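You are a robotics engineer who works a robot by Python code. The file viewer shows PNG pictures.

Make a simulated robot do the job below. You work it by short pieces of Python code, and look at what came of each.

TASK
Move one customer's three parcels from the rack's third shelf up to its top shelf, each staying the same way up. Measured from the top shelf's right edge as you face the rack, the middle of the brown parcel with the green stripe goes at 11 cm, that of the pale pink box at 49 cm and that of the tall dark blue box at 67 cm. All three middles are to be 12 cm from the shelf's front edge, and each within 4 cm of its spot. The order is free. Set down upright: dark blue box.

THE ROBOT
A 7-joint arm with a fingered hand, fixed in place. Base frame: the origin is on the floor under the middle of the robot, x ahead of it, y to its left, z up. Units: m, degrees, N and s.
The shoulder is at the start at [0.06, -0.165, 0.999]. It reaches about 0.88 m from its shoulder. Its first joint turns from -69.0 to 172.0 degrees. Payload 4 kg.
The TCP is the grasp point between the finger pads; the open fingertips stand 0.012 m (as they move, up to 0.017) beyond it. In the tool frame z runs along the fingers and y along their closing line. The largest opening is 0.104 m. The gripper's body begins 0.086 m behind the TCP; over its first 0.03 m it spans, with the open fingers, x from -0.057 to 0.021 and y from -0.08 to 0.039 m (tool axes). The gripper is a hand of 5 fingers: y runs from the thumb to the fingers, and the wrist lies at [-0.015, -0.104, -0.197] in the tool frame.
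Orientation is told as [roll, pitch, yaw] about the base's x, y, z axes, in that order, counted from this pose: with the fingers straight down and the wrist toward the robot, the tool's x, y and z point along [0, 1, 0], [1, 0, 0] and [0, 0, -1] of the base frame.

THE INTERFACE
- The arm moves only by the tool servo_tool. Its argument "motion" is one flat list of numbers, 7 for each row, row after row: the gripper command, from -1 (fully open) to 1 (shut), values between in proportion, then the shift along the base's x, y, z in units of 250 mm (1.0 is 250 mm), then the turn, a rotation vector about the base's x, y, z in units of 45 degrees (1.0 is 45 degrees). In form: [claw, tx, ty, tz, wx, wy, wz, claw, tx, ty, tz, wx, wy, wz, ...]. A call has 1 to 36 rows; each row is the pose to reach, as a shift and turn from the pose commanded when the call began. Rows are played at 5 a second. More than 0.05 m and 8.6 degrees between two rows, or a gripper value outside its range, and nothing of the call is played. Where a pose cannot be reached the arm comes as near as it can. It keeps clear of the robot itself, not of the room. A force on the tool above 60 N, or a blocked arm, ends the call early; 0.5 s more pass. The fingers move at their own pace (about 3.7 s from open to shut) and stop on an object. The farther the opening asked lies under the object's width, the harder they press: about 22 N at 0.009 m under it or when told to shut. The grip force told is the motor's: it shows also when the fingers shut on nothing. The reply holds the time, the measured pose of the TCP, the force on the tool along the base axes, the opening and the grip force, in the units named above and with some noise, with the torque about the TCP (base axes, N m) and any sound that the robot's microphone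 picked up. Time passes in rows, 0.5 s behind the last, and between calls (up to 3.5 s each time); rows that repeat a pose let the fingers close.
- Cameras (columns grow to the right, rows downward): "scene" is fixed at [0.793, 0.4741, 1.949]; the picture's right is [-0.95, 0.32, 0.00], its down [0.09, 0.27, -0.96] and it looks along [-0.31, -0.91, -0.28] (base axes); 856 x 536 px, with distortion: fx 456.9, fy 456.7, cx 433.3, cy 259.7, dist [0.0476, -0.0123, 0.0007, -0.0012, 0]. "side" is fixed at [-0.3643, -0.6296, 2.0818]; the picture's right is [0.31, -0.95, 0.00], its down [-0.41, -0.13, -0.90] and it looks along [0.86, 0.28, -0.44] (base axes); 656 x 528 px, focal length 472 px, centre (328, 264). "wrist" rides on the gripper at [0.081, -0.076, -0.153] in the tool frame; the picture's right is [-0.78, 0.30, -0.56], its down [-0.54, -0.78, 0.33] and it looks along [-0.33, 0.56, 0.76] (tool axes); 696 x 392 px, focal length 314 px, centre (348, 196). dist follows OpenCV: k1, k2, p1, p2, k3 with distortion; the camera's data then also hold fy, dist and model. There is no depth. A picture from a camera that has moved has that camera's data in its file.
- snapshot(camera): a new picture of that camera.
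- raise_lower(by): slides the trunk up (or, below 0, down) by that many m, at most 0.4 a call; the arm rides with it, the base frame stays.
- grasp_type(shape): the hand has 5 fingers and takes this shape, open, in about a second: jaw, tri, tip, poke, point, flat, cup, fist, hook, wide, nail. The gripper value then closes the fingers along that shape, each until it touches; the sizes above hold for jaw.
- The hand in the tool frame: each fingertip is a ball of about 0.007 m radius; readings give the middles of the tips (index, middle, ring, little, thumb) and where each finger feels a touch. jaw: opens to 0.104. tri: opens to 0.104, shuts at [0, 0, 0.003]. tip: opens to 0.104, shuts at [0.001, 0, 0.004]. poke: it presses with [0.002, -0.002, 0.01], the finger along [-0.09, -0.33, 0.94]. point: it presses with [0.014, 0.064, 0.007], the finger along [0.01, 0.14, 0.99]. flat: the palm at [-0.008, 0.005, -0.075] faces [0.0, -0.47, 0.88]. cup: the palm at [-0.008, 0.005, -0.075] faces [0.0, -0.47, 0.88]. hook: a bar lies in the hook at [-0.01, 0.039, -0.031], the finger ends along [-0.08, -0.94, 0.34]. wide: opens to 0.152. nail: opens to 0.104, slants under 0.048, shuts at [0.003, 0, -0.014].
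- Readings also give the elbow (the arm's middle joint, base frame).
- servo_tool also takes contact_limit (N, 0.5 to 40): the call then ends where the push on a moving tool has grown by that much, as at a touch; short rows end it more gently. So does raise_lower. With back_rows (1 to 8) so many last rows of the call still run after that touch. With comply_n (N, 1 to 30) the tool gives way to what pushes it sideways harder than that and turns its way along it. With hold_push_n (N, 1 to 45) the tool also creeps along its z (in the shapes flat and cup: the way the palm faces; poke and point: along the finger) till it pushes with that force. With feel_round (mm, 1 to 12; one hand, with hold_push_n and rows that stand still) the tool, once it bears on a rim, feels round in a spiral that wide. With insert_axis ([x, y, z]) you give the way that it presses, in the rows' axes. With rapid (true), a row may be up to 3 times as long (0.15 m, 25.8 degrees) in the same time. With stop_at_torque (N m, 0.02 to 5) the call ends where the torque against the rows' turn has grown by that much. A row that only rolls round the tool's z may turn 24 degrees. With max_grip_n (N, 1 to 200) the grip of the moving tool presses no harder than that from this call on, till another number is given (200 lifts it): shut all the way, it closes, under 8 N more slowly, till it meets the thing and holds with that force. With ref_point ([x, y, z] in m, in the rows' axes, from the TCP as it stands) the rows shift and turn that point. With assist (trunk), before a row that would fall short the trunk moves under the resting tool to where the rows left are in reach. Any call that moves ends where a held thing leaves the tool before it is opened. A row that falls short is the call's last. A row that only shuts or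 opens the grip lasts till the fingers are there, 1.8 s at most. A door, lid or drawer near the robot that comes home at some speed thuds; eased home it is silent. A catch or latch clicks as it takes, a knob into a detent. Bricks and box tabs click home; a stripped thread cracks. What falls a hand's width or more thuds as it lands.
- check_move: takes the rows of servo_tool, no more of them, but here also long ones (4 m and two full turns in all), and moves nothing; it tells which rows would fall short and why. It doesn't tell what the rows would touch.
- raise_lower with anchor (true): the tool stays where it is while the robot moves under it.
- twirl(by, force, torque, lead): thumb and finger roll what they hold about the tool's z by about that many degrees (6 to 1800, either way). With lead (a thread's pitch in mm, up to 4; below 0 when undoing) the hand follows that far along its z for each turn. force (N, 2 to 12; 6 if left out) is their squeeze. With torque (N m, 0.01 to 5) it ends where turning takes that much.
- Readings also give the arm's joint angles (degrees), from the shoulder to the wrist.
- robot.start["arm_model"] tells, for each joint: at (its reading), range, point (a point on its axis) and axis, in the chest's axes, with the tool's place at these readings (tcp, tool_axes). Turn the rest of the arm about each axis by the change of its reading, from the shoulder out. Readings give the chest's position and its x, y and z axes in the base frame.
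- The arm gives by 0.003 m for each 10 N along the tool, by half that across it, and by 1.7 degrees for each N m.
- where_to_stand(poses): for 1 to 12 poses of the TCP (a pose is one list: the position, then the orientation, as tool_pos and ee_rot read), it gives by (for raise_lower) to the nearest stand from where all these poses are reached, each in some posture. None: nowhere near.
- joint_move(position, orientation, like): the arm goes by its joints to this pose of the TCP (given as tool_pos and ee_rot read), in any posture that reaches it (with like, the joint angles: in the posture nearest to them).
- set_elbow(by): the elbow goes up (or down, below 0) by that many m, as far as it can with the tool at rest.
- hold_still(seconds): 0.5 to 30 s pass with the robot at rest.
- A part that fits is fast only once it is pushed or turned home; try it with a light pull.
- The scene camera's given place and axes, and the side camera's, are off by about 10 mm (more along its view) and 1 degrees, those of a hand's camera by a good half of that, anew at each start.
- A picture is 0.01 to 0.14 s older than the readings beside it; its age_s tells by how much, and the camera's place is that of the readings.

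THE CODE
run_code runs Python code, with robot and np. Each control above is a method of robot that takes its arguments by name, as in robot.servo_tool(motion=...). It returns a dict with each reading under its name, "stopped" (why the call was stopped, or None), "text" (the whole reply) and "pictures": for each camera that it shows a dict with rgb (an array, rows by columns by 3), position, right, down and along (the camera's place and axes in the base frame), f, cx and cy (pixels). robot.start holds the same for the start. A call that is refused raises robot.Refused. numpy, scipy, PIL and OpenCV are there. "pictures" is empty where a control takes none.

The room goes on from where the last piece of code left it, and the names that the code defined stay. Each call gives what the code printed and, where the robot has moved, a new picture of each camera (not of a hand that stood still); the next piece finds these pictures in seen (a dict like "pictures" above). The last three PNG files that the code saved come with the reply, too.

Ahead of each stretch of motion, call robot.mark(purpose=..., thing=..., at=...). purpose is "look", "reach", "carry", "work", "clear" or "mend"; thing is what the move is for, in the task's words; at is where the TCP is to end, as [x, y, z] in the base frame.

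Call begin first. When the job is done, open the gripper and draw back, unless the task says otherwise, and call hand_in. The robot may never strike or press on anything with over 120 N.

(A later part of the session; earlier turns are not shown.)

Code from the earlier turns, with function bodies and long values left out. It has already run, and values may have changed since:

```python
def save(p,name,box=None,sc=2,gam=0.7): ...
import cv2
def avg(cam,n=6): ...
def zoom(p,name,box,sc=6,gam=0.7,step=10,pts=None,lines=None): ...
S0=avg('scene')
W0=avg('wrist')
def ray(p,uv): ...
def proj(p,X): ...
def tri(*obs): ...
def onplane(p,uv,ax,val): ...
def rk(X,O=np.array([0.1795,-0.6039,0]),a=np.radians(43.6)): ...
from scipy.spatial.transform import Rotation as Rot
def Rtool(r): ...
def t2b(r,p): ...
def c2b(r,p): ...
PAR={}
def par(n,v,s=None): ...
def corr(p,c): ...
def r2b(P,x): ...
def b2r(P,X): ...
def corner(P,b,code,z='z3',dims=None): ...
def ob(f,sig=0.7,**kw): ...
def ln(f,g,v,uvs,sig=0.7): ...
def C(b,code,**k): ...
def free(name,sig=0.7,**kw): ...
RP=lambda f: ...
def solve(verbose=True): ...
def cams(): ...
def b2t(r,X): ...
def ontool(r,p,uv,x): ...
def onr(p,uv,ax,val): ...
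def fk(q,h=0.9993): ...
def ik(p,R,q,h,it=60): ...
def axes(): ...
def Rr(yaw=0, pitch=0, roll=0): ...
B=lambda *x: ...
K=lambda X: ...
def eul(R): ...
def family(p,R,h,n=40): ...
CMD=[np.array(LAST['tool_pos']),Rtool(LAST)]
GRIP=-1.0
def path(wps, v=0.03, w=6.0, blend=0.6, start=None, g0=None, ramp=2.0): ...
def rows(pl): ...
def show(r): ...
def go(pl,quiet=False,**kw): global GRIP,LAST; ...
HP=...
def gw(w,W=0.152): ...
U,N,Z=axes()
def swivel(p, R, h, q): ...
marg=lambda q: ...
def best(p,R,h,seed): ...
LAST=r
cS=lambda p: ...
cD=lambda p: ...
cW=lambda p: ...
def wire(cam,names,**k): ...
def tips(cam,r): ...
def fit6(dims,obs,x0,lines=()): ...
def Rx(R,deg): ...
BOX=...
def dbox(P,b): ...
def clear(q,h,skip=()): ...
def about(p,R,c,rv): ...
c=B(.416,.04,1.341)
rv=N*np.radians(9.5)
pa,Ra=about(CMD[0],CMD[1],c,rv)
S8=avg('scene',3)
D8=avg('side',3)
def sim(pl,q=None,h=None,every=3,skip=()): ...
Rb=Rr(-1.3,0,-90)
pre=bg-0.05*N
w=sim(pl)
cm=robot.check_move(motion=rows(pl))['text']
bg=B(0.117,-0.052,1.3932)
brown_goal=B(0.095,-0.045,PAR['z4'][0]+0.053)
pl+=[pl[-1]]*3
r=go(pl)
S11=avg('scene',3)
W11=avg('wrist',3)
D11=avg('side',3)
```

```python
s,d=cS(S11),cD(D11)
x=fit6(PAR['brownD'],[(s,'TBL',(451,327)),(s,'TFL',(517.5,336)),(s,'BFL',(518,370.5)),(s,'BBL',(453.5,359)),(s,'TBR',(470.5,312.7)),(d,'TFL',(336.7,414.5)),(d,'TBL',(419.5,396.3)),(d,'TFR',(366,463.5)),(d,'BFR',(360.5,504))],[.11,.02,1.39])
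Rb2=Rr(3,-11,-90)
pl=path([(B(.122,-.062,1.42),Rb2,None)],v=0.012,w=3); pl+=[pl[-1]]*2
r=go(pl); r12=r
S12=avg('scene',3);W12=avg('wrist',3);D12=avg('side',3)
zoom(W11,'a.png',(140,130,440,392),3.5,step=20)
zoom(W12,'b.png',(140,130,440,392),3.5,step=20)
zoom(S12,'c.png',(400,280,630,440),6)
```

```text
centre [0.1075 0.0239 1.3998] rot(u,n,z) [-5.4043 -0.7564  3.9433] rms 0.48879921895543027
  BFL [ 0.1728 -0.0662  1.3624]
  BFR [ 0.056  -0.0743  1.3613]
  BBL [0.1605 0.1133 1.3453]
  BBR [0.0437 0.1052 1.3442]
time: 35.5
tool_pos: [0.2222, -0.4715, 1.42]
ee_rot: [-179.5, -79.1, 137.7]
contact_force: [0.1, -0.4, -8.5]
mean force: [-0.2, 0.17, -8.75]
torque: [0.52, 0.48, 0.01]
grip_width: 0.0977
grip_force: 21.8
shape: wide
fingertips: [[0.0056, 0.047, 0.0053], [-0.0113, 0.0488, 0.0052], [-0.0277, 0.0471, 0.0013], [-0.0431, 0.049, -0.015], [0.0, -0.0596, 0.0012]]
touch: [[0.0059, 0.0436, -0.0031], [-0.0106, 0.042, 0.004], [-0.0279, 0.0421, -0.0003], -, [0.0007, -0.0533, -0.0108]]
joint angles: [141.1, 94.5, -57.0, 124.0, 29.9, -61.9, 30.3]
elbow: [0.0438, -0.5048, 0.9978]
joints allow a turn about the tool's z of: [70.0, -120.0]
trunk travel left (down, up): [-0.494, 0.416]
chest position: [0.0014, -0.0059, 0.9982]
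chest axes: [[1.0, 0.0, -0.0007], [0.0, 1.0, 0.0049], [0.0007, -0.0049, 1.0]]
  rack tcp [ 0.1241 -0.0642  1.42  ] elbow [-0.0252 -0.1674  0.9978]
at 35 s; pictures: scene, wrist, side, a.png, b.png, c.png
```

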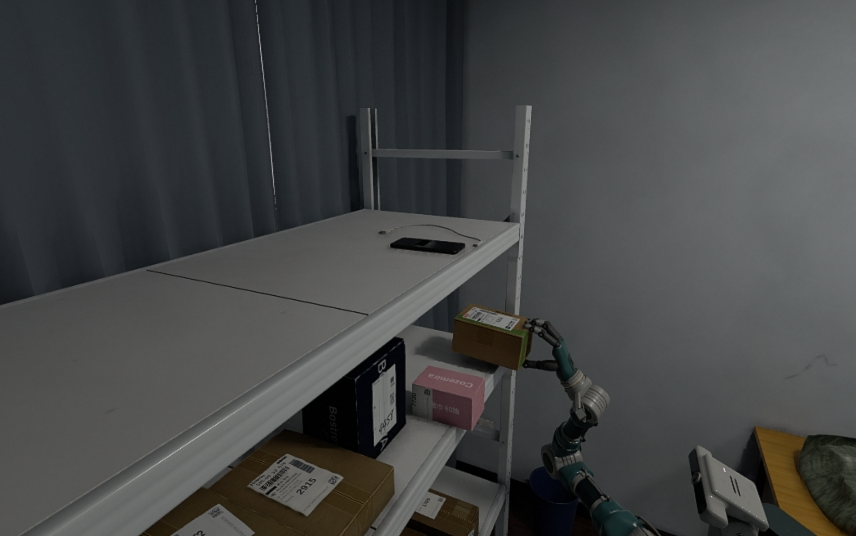

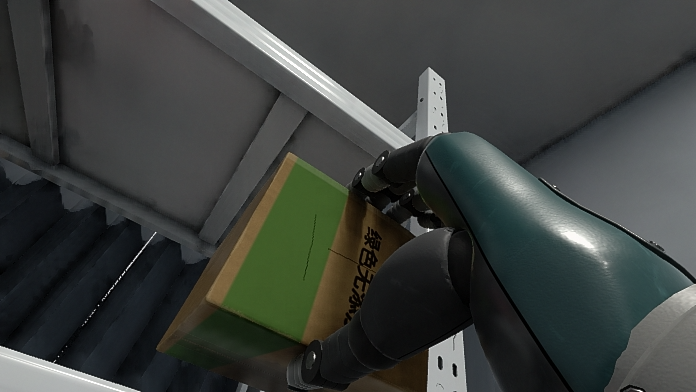

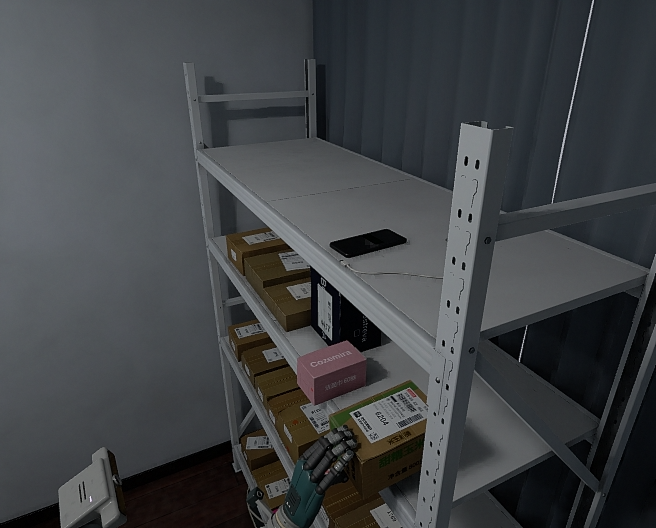

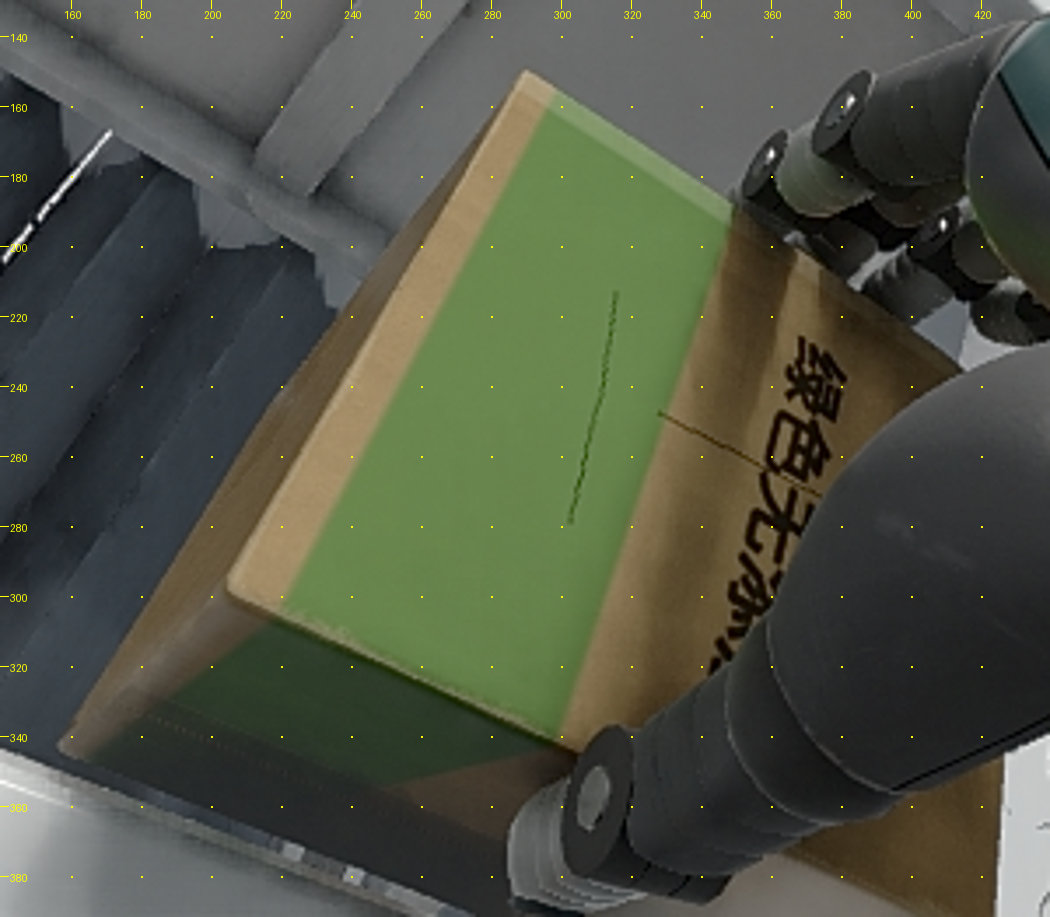

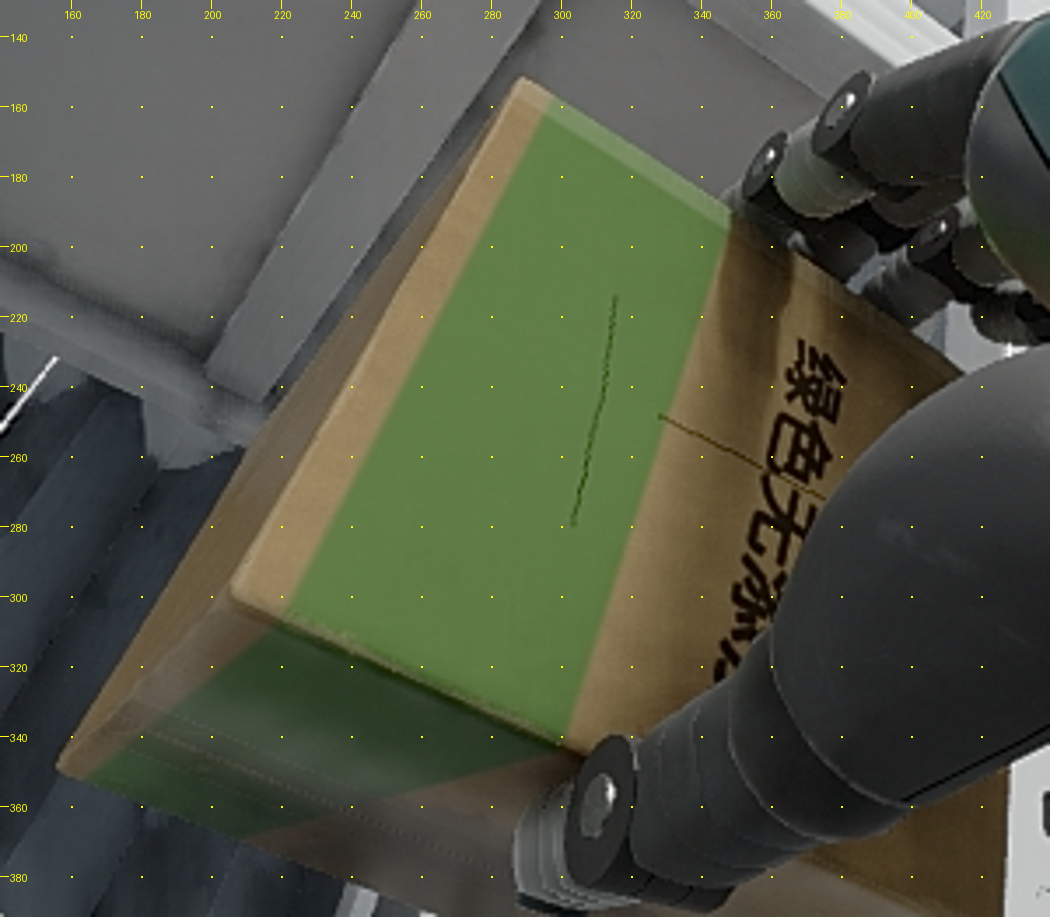

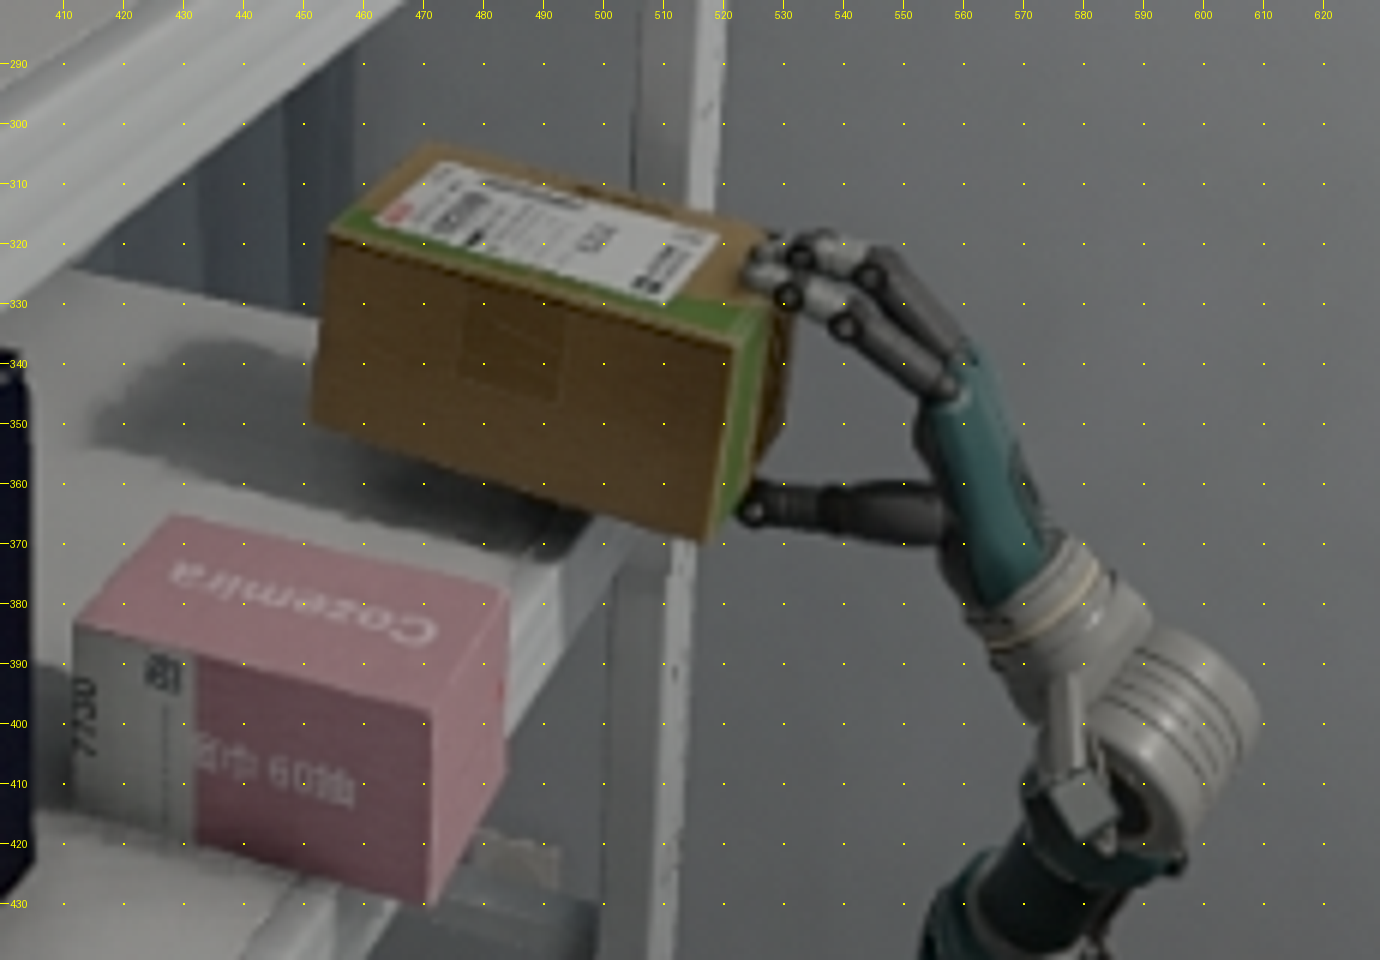

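```python
r=robot.hold_still(seconds=1.5); LAST=r; print(r['time'],r['contact_force'],r['torque'],r['touch'])
W13=avg('wrist',4)
def track(A,Bq,pts,win=15):
    g=lambda p:cv2.cvtColor(np.clip(p['rgb'],0,255).astype(np.uint8),cv2.COLOR_RGB2GRAY)
    p0=np.array(pts,np.float32)[:,None]
    p1,st,er=cv2.calcOpticalFlowPyrLK(g(A),g(Bq),p0,None,winSize=(win,win),maxLevel=1)
    return np.round((p1-p0)[:,0],2).tolist()
tp=[(289,153),(206,298),(157,348),(372,240),(360,270),(302,340),(347,193),(310,360)]
print(track(W12,W11,tp)); print(track(W12,W13,tp))
```

```text
37.0 [-0.3, 0.3, -9.4] [0.54, 0.49, 0.01] [[0.0059, 0.0431, -0.0031], [-0.0107, 0.0418, 0.0042], [-0.0284, 0.0425, -0.0002], None, [0.0003, -0.0527, -0.0114]]
[[0.7099999785423279, -2.2200000286102295], [-1.1399999856948853, -0.800000011920929], [-108.08999633789062, 84.5999984741211], [0.0, -0.6299999952316284], [-0.5600000023841858, -0.550000011920929], [-2.1600000858306885, -0.46000000834465027], [0.550000011920929, -1.2599999904632568], [-1.690000057220459, -1.590000033378601]]
[[0.029999999329447746, -0.2199999988079071], [-0.2199999988079071, 0.25], [-0.41999998688697815, 0.14000000059604645], [-0.0, 0.029999999329447746], [-0.0, 0.03999999910593033], [-0.09000000357627869, 0.25], [0.2199999988079071, 0.1899999976158142], [0.009999999776482582, 0.019999999552965164]]
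at 37 s; pictures: scene, wrist, side
```

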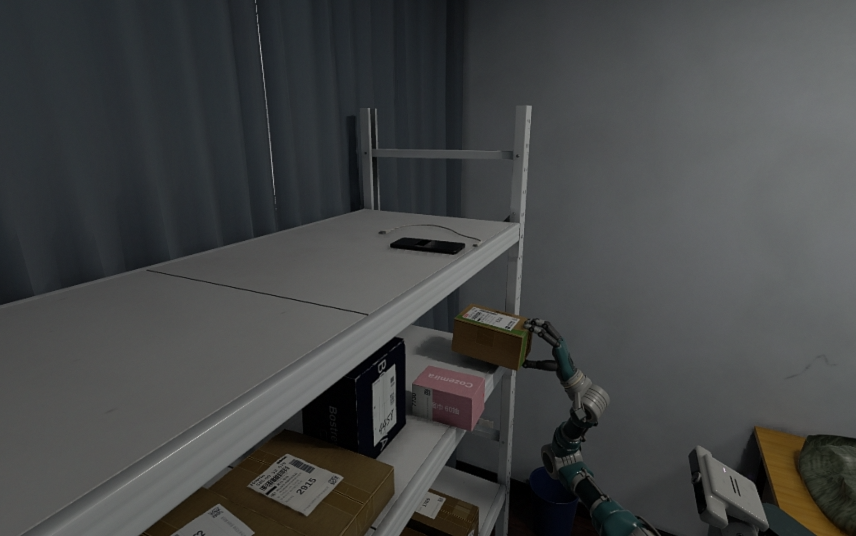

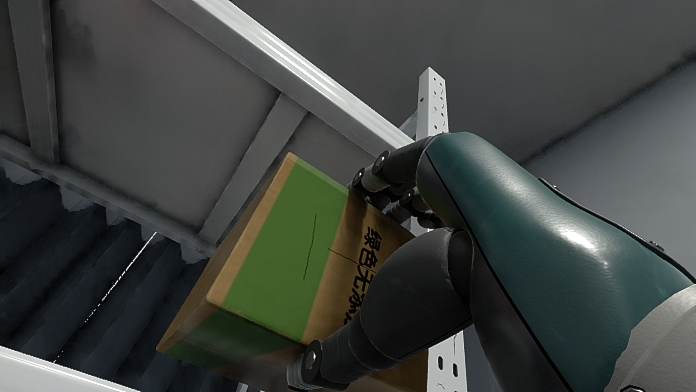

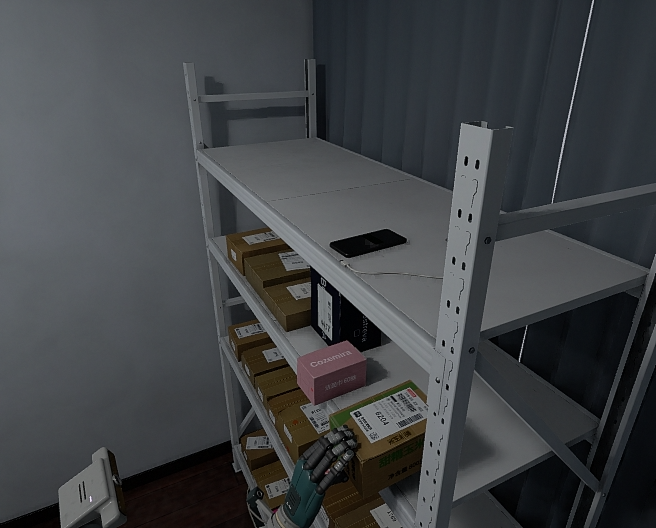

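```python
Rb3=Rr(2,-20,-90)
pl=path([(B(.112,-.212,1.42),Rb3,None)],v=0.022,w=3,ramp=3)
sim(pl,skip=['brown']); cm=robot.check_move(motion=rows(pl))['text']; print(cm)
assert cm.startswith('every')
r=go(pl); r14=r
W14=avg('wrist',3); S14=avg('scene',3); print(track(W13,W14,tp[3:]))
zoom(S14,'a.png',(440,260,680,440),5)
zoom(S0,'b.png',(370,205,500,260),11,gam=1.0)
```

```text
0 [141.  96. -57. 124.  30. -60.  31.] e0.0001 tcp [ 0.122 -0.066  1.42 ] elb [-0.03 -0.17  0.99] (0.094, 'elbow', 'post') (0.053, 'shelf3')
3 [144.  95. -54. 128.  32. -66.  29.] e0.0000 tcp [ 0.118 -0.116  1.42 ] elb [-0.03 -0.17  1.  ] (0.092, 'elbow', 'post') (0.098, 'shelf3')
6 [148.  91. -48. 133.  36. -74.  25.] e0.0000 tcp [ 0.114 -0.18   1.42 ] elb [-0.02 -0.16  1.01] (0.086, 'elbow', 'post') (0.157, 'shelf3')
9 [151.  88. -45. 135.  38. -79.  23.] e0.0000 tcp [ 0.112 -0.212  1.42 ] elb [-0.01 -0.16  1.03] (0.083, 'elbow', 'post') (0.186, 'shelf3')
every row is in reach
fingertips at the last pose, as now bent (base frame): [[0.103, -0.361, 1.466], [0.091, -0.374, 1.467], [0.077, -0.384, 1.465], [0.055, -0.384, 1.461], [0.123, -0.388, 1.364]]
time: 39.9
tool_pos: [0.1073, -0.3737, 1.4197]
ee_rot: [-180.0, -70.2, 137.2]
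contact_force: [0.1, 0.1, -8.2]
torque: [0.55, 0.46, -0.03]
grip_width: 0.0971
grip_force: 21.5
shape: wide
fingertips: [[0.0056, 0.047, 0.0053], [-0.0107, 0.0467, 0.0054], [-0.0277, 0.0471, 0.0013], [-0.0431, 0.049, -0.015], [-0.0004, -0.0615, 0.0012]]
touch: [[0.0058, 0.0435, -0.002], [-0.01, 0.0419, 0.0045], [-0.0278, 0.0416, 0.0004], -, [0.0009, -0.0535, -0.0143]]
joint angles: [149.8, 84.9, -41.9, 134.7, 38.4, -81.6, 22.2]
elbow: [0.0689, -0.5052, 1.0437]
joints allow a turn about the tool's z of: [50.0, -90.0]
trunk travel left (down, up): [-0.494, 0.416]
chest position: [0.0005, -0.0052, 0.9989]
chest axes: [[1.0, 0.0, -0.0002], [0.0, 1.0, 0.0044], [0.0002, -0.0044, 1.0]]
  rack tcp [ 0.1126 -0.2146  1.4197] elbow [-0.0078 -0.1493  1.0437]
[[-0.8899999856948853, 0.75], [-0.8600000143051147, 0.6700000166893005], [-0.550000011920929, -0.949999988079071], [-0.6200000047683716, -0.2800000011920929], [-0.75, -0.6700000166893005]]
at 40 s; pictures: scene, wrist, side, a.png, b.png
```

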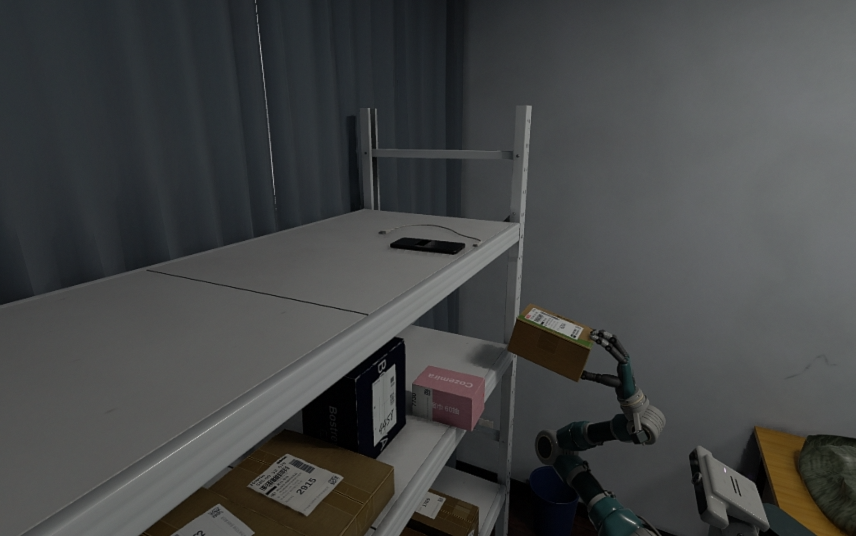

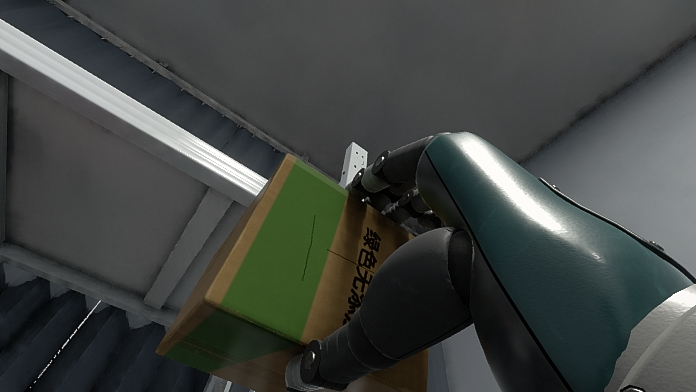

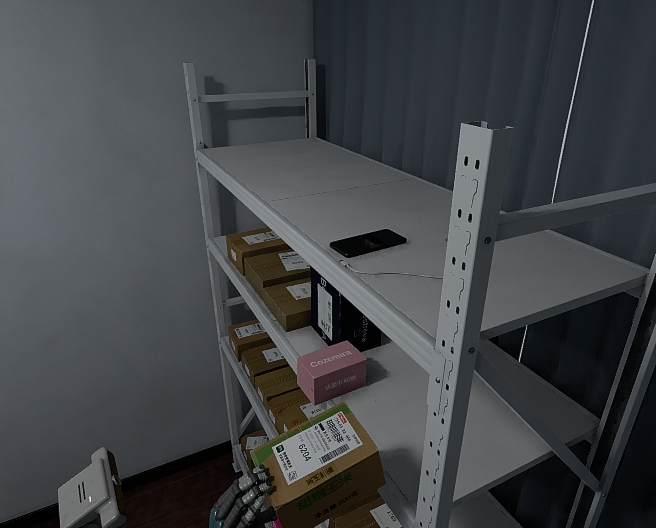

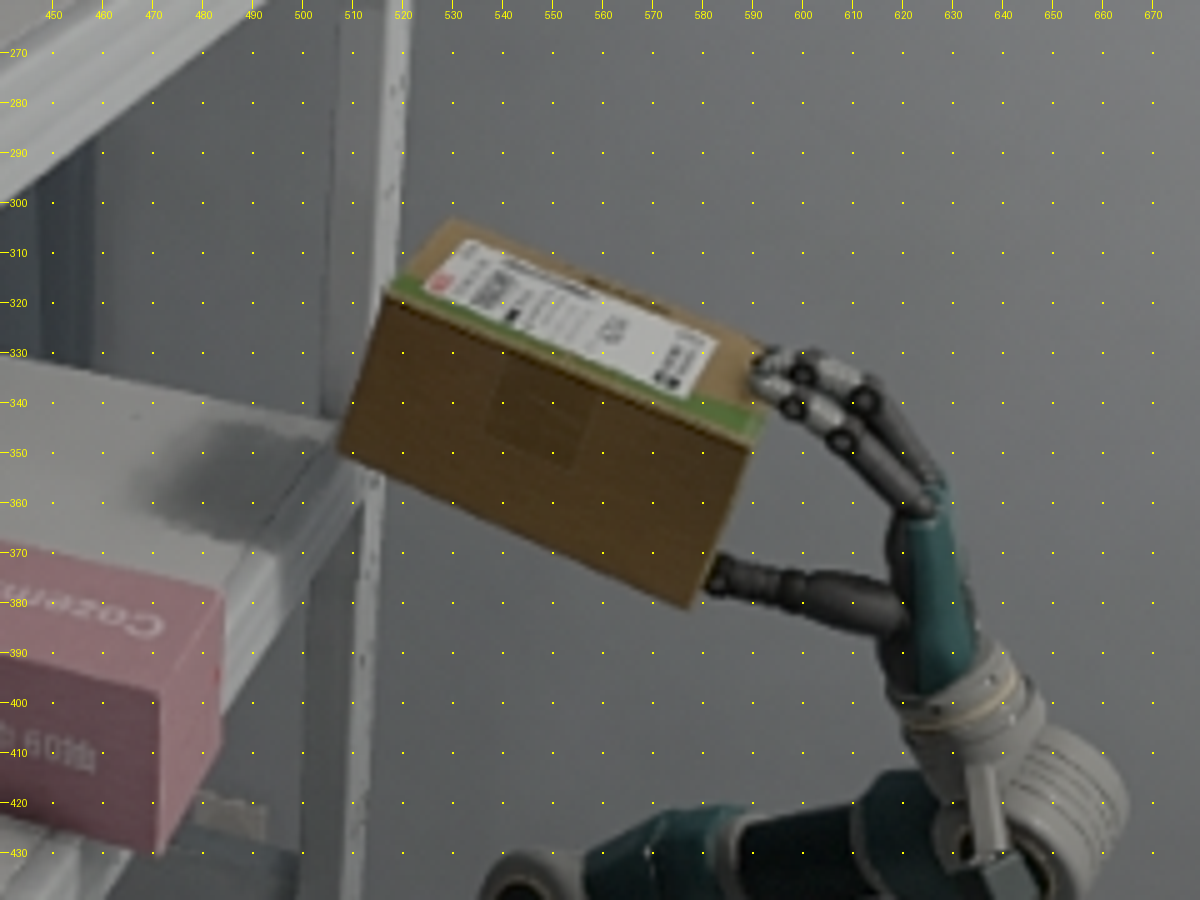

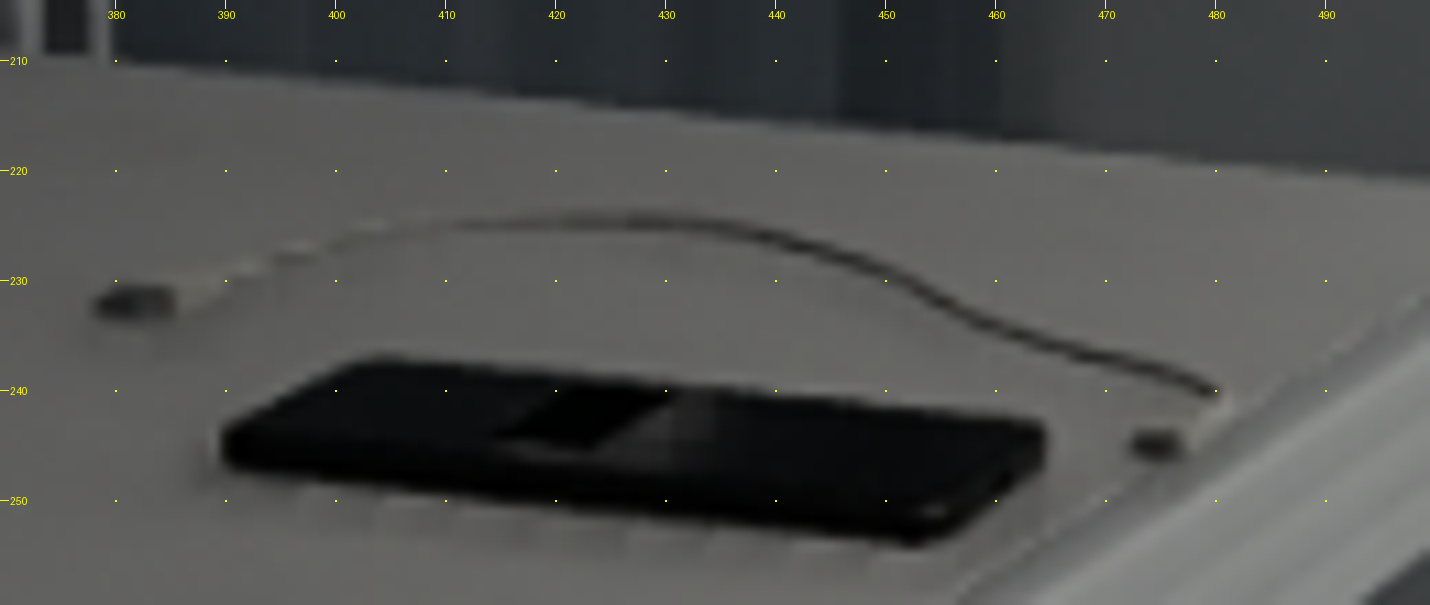

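```python
def trunk(by,**kw):
    global LAST
    h0=LAST['chest position'][2]
    r=robot.raise_lower(by=by,**kw); LAST=r
    if not kw.get('anchor'): CMD[0]=CMD[0]+Z*(by if not r['stopped'] else r['chest position'][2]-h0)
    show(r); return r
r=trunk(0.365); r15=r
W15=avg('wrist',3); S15=avg('scene',3); D15=avg('side',3); print(track(W14,W15,tp[3:]))
zoom(S15,'a.png',(460,150,700,330),5)
zoom(D15,'b.png',(170,220,450,470),4.5)
for uv in [(400,226.5),(410,225),(420,224.7),(430,224.6),(436,225.2),(442,226.6),(450,229.6),(460,234.3)]: print(onr(cS(S0),uv,2,1.704))
```

```text
time: 42.7
tool_pos: [0.1073, -0.3718, 1.6045]
ee_rot: [-179.7, -69.5, 137.1]
contact_force: [0.4, 0.2, -0.5]
torque: [-0.01, 0.02, 0.0]
grip_width: 0.0379
grip_force: 22.4
shape: wide
fingertips: [[0.0051, 0.0241, 0.0038], [-0.0114, 0.0327, 0.0033], [-0.0266, 0.0386, 0.0006], [-0.0415, 0.0465, -0.0134], [0.0022, -0.0087, -0.0008]]
joint angles: [145.6, 84.1, -37.9, 134.4, 37.5, -81.2, 21.8]
elbow: [0.0736, -0.503, 1.2255]
the forearm leant on something, up to 15 N
trunk travel left (down, up): [-0.67, 0.24]
chest position: [0.0015, -0.0038, 1.1792]
chest axes: [[1.0, 0.0005, -0.0004], [-0.0005, 1.0, 0.0035], [0.0004, -0.0035, 1.0]]
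stopped: the held thing left the tool; the commanded pose is now the measured one
  rack tcp [ 0.114  -0.216   1.6045] elbow [-0.0029 -0.1475  1.2255]
[[-4.71999979019165, -20.43000030517578], [20.229999542236328, -1.1100000143051147], [-19.889999389648438, 63.43000030517578], [124.08000183105469, -117.08999633789062], [1.340000033378601, 1.659999966621399]]
[0.1924 0.2546 1.704 ]
[0.165  0.2406 1.704 ]
[0.1502 0.2191 1.704 ]
[0.1376 0.1963 1.704 ]
[0.1375 0.1791 1.704 ]
[0.1461 0.158  1.704 ]
[0.1693 0.1254 1.704 ]
[0.2056 0.0834 1.704 ]
at 43 s; pictures: scene, wrist, side, a.png, b.png
```

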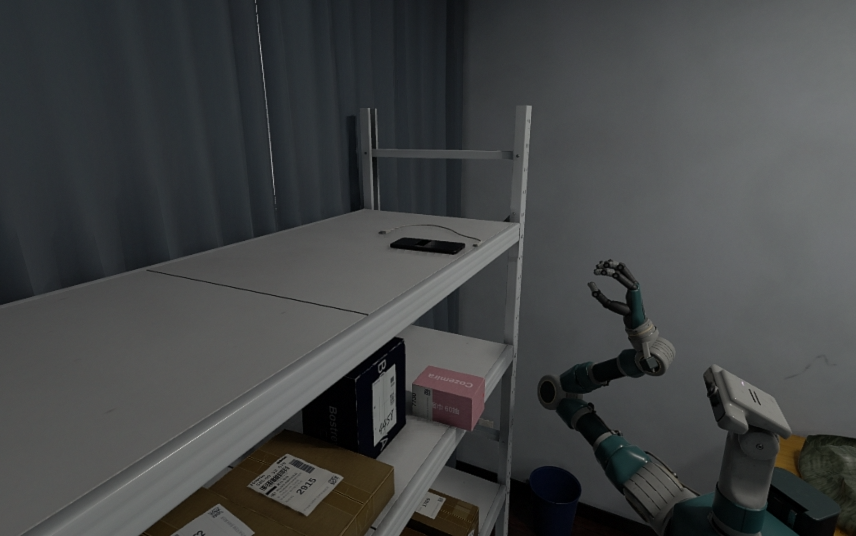

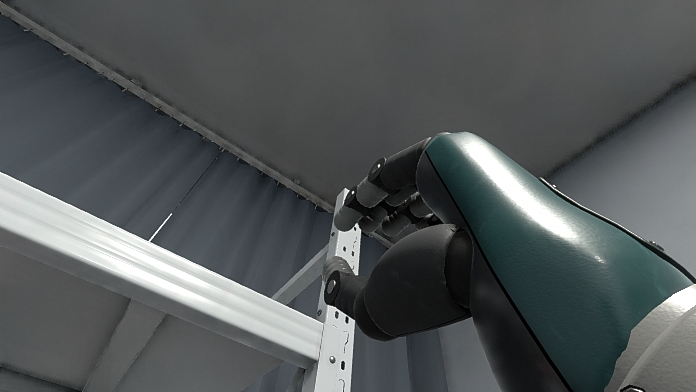

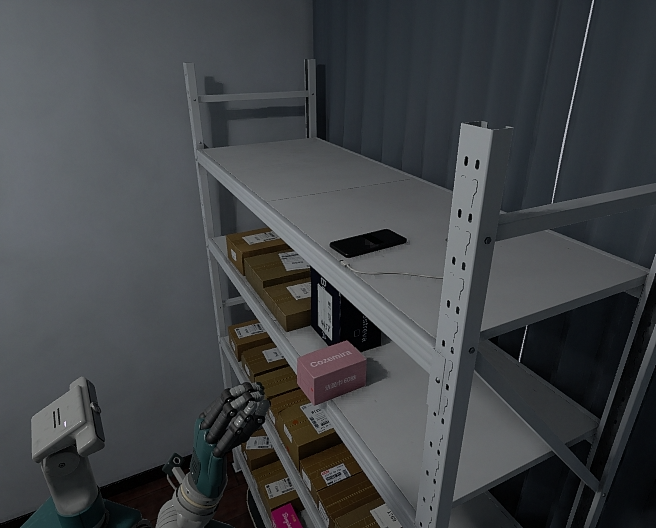

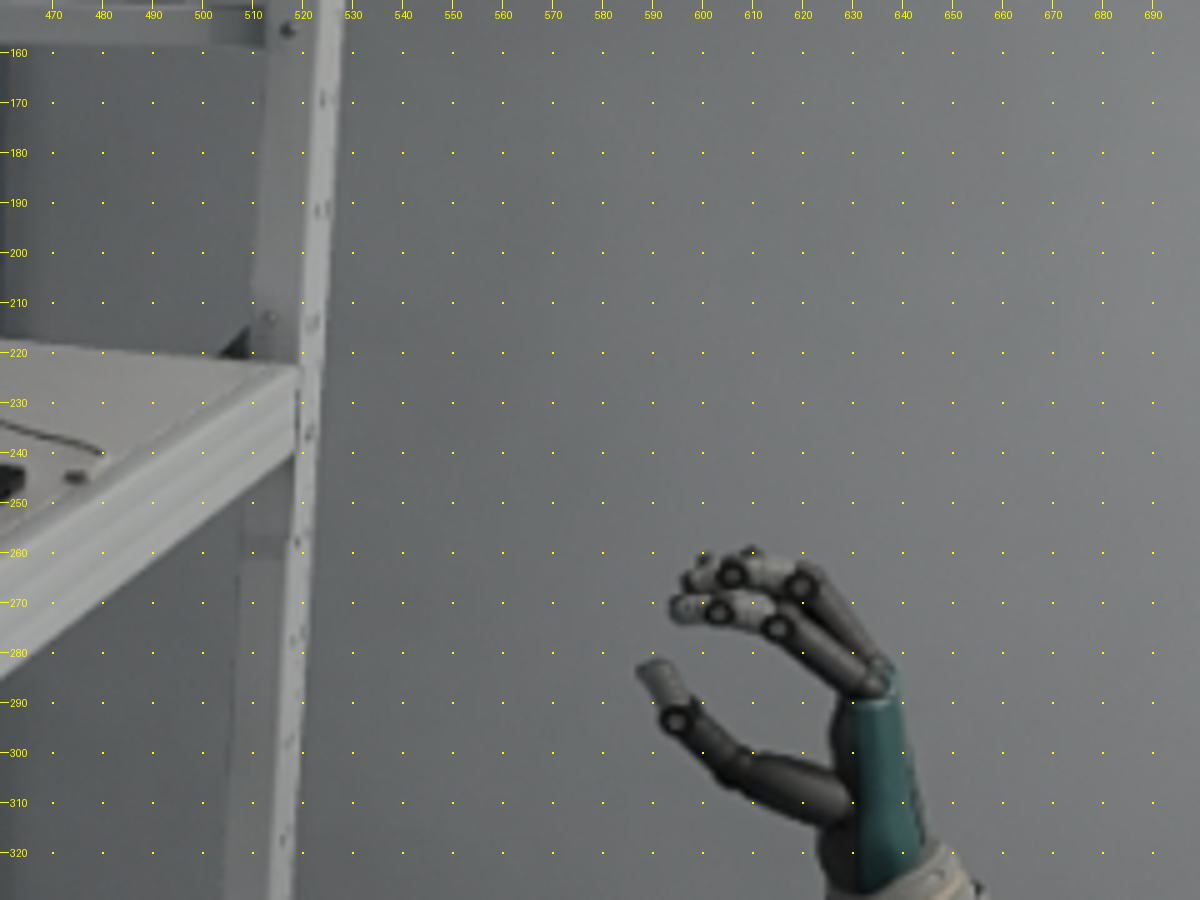

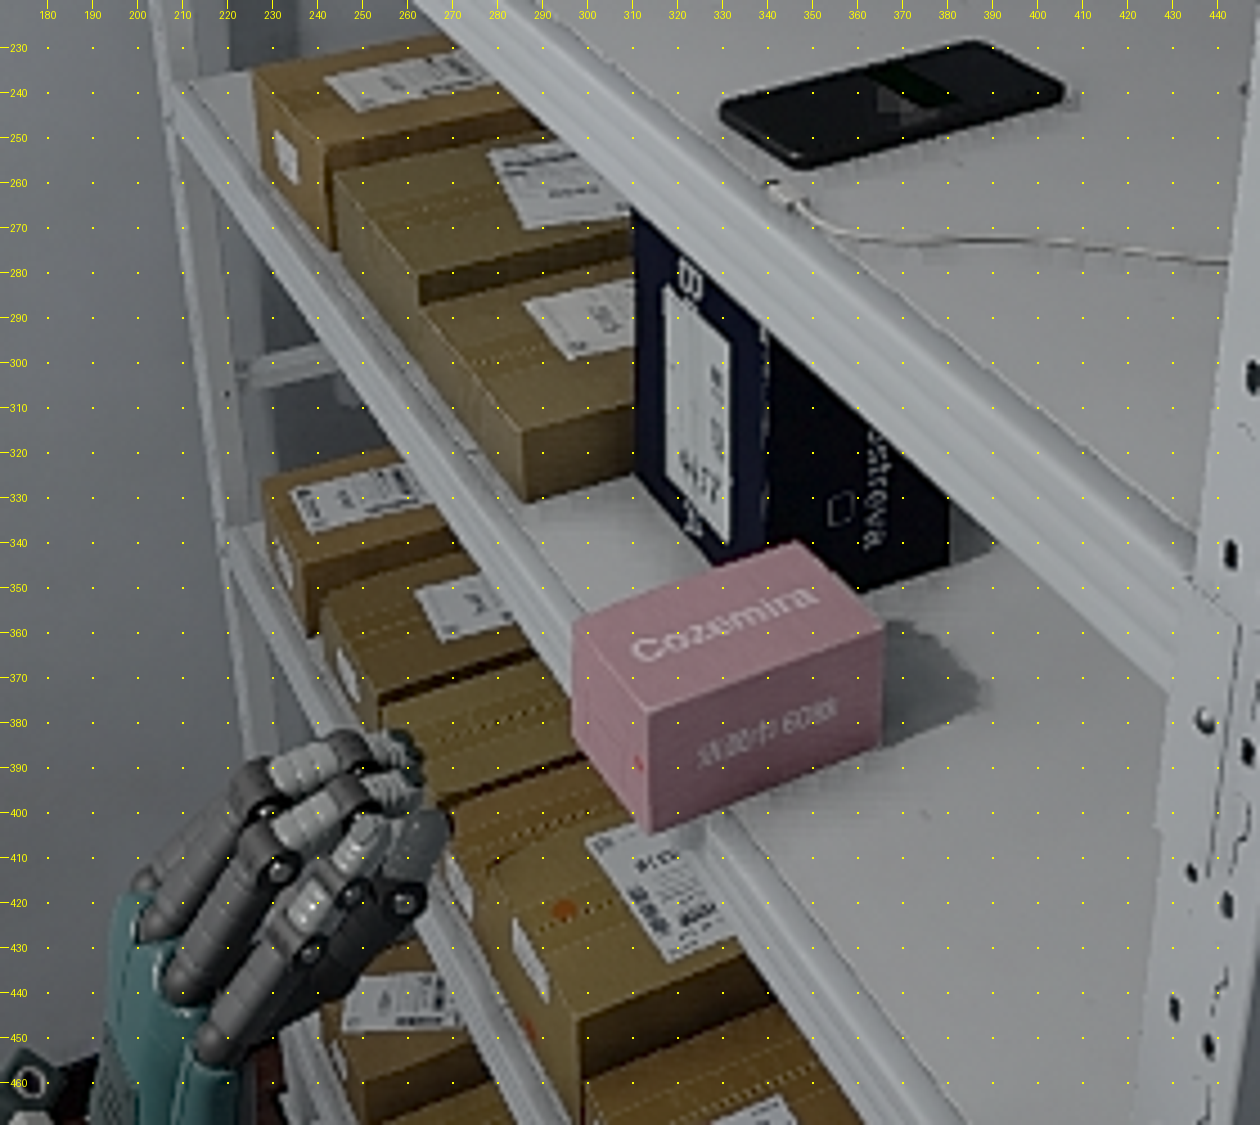

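```python
rr=robot.snapshot(camera='scene'); print(rr['text'])
S16=avg('scene',4); D16=avg('side',4)
zoom(S16,'a.png',(380,380,720,536),4.5,gam=0.5,step=20)
zoom(D16,'b.png',(0,360,656,528),2.5,gam=0.5,step=20)
for nm,c,uvs in [('S',cS(S16),[(520,535),(700,535)]),('D',cD(D16),[(0,527),(200,527),(400,527)])]:
    print(nm,[np.round(K(onplane(c,uv,2,0)),2) for uv in uvs])
print('bin',onplane(cS(S16),(555,490),2,.3),'desk',onplane(cS(S16),(755,427),2,.75),onplane(cS(S16),(780,510),2,.75))
print('base edge',[np.round(onplane(cW(W0),uv,2,z),2) for uv in[(5,390),(70,367),(140,390)] for z in(.15,.3)])
```

```text
taken
S [array([-0.64,  0.09,  0.  ]), array([-1.04, -0.7 ,  0.  ])]
D [array([ 1.6 , -1.09,  0.  ]), array([ 1.16, -0.25,  0.  ]), array([0.73, 0.59, 0.  ])]
bin [-0.3343 -1.0422  0.3   ] desk [-1.0042 -0.6745  0.75  ] [-0.6729 -0.3405  0.75  ]
base edge [array([0.11, 0.21, 0.15]), array([0.13, 0.19, 0.3 ]), array([0.2 , 0.11, 0.15]), array([0.21, 0.1 , 0.3 ]), array([ 0.2 , -0.11,  0.15]), array([ 0.21, -0.09,  0.3 ])]
at 43 s; pictures: a.png, b.png
```

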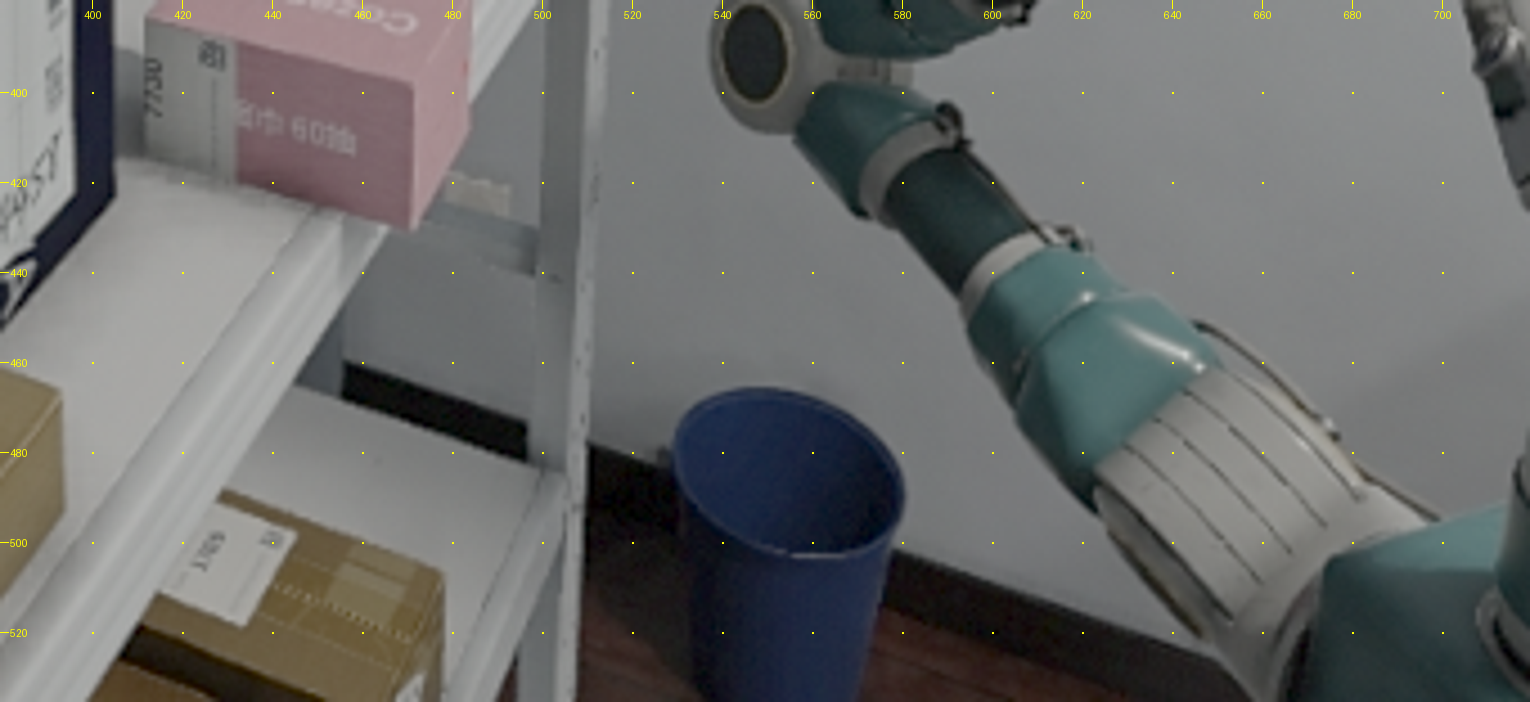

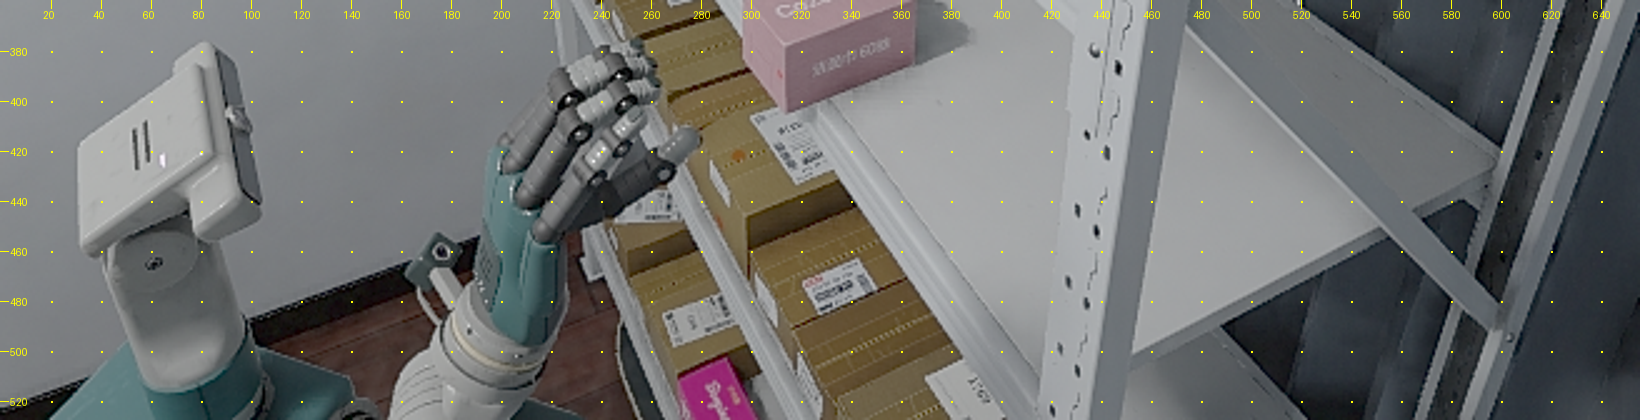

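```python
CMD[:]=[np.array(LAST['tool_pos']),Rtool(LAST)]
del BOX['brown']
BOX['pink']=([.328,-.035,1.34],[.42,.107,1.418])
z2=tri((cS(S16),(503.5,484.5)),(cD(D16),(0,0)))
print('shelf2 z',onr(cS(S16),(503.5,484),0,0))
print('shelf1',onr(cW(W0),(262,249),0,.699),onr(cW(W0),(282,243.5),0,.699))
for uv in [(178,115),(215,270),(246,385),(173,125),(205,262),(241,388)]: print(uv,onr(cW(W0),uv,1,0.005))
for uv in [(178,160),(200,265),(233,385)]: print('mat',uv,onr(cW(W0),uv,2,0.0))
WR=np.array([-.015,-.104,-.197])
def atw(w,R,g=None): return (B(w)-R@WR,R,g)
pl=path([atw((.42,-.30,1.36),Rr(35,35,-90),gw(.11)),atw((.43,-.22,1.08),Rr(25,90,-90),gw(.13)),atw((.22,-.20,.78),Rr(0,125,-90))],v=0.046,w=7.8,blend=1.5)
print(len(pl)); sim(pl); print(robot.check_move(motion=rows(pl))['text'])
```

```text
shelf2 z [0.     0.0048 0.8558]
shelf1 [0.699  0.2195 0.1362] [0.699  0.3371 0.1078]
(178, 115) [1.3486 0.005  0.2259]
(215, 270) [0.6736 0.005  0.1112]
(246, 385) [0.1893 0.005  0.0814]
(173, 125) [1.3677 0.005  0.1062]
(205, 262) [ 0.7313  0.005  -0.0131]
(241, 388) [ 0.1655  0.005  -0.0089]
mat (178, 160) [1.2387 0.0102 0.    ]
mat (200, 265) [ 0.7234 -0.0214  0.    ]
mat (233, 385) [ 0.195  -0.0239  0.    ]
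33
0 [145.  86. -38. 136.  38. -81.  24.] e0.0000 tcp [ 0.124 -0.214  1.599] elb [-0.01 -0.15  1.22] (0.079, 'elbow', 'post') (0.224, 'post')
3 [142.  77. -44. 144.  40. -99.  37.] e0.0042 tcp [ 0.228 -0.193  1.534] elb [ 0.02 -0.13  1.26] (0.068, 'elbow', 'shelf3') (0.186, 'pink')
4 [ 142.   73.  -49.  144.   41. -104.   42.] e0.0140 tcp [ 0.267 -0.186  1.511] elb [ 0.04 -0.13  1.28] (0.06, 'elbow', 'shelf3') (0.166, 'pink')
5 [ 143.   69.  -55.  144.   42. -108.   48.] e0.0203 tcp [ 0.305 -0.178  1.488] elb [ 0.06 -0.13  1.3 ] (0.057, 'elbow', 'shelf3') (0.154, 'pink')
6 [ 143.   66.  -62.  144.   43. -110.   55.] e0.0230 tcp [ 0.343 -0.171  1.464] elb [ 0.07 -0.12  1.31] (0.054, 'elbow', 'shelf3') (0.15, 'pink')
7 [ 143.   62.  -68.  144.   43. -110.   62.] e0.0220 tcp [ 0.381 -0.163  1.441] elb [ 0.09 -0.12  1.32] (0.051, 'elbow', 'shelf3') (0.149, 'pink')
8 [ 140.   60.  -74.  144.   42. -109.   69.] e0.0172 tcp [ 0.419 -0.155  1.418] elb [ 0.11 -0.11  1.33] (0.047, 'elbow', 'shelf3') (0.126, 'pink')
9 [ 137.   57.  -78.  144.   41. -108.   75.] e0.0091 tcp [ 0.456 -0.148  1.394] elb [ 0.12 -0.11  1.33] (0.04, 'elbow', 'shelf3') (0.101, 'pink')
12 [ 125.   52.  -83.  141.   40. -104.   86.] e0.0000 tcp [ 0.536 -0.131  1.308] elb [ 0.17 -0.09  1.31] (0.022, 'elbow', 'shelf3') (0.084, 'shelf3')
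15 [ 115.   53.  -89.  144.   43. -104.   95.] e0.0051 tcp [ 0.535 -0.129  1.183] elb [ 0.18 -0.07  1.27] (0.021, 'elbow', 'shelf3') (0.073, 'shelf3')
16 [ 112.   53.  -93.  144.   44. -102.   98.] e0.0102 tcp [ 0.528 -0.13   1.139] elb [ 0.19 -0.07  1.26] (0.021, 'elbow', 'shelf3') (0.108, 'shelf3')
17 [ 109.   54.  -97.  144.   43. -100.  101.] e0.0120 tcp [ 0.521 -0.13   1.094] elb [ 0.18 -0.07  1.25] (0.021, 'elbow', 'shelf3') (0.153, 'shelf3')
18 [ 105.   55. -101.  144.   42.  -98.  103.] e0.0098 tcp [ 0.514 -0.13   1.049] elb [ 0.18 -0.06  1.23] (0.021, 'elbow', 'shelf3') (0.113, 'shelf2')
19 [ 101.   57. -105.  144.   39.  -95.  105.] e0.0034 tcp [ 0.506 -0.131  1.005] elb [ 0.17 -0.06  1.21] (0.027, 'elbow', 'shelf3') (0.066, 'shelf2')
21 [  92.   59. -110.  140.   36.  -88.  108.] e0.0000 tcp [ 0.486 -0.135  0.918] elb [ 0.16 -0.06  1.18] (0.049, 'elbow', 'shelf3') (0.041, 'shelf2')
24 [  79.   64. -118.  136.   30.  -77.  114.] e0.0000 tcp [ 0.425 -0.156  0.804] elb [ 0.13 -0.07  1.14] (0.083, 'elbow', 'post') (0.062, 'shelf2')
27 [  66.   69. -124.  127.   23.  -61.  121.] e0.0000 tcp [ 0.344 -0.187  0.699] elb [ 0.09 -0.09  1.11] (0.072, 'elbow', 'post') (0.14, 'shelf2')
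30 [  53.   66. -128.  110.   21.  -41.  130.] e0.0000 tcp [ 0.262 -0.217  0.594] elb [ 0.09 -0.1   1.08] (0.079, 'elbow', 'post') (0.205, 'shelf2')
32 [  48.   64. -128.  103.   21.  -34.  133.] e0.0002 tcp [ 0.235 -0.228  0.559] elb [ 0.1  -0.1   1.06] (0.074, 'elbow', 'shelf2') (0.226, 'shelf2')
would fall short: row 5, 6, 7, 8, 9, 10, 11, 12, 13, 14, 15, 16, 17, 18, 19, 20, 21, 22, 23, 24, 25, 26, 27, 28, 29, 30, 31, 32, 33 (row 5: joint 4 at its end (1 is at the shoulder); short by 0.035 m and 4.0 degrees; another posture of the arm reaches the last pose; with assist the robot looks for a place from which the rows are in reach)
fingertips at the last pose, as now bent (base frame): [[0.21, -0.297, 0.533], [0.198, -0.309, 0.533], [0.189, -0.322, 0.536], [0.185, -0.341, 0.544], [0.158, -0.254, 0.581]]
at 43 s; pictures: scene, wrist, side
```

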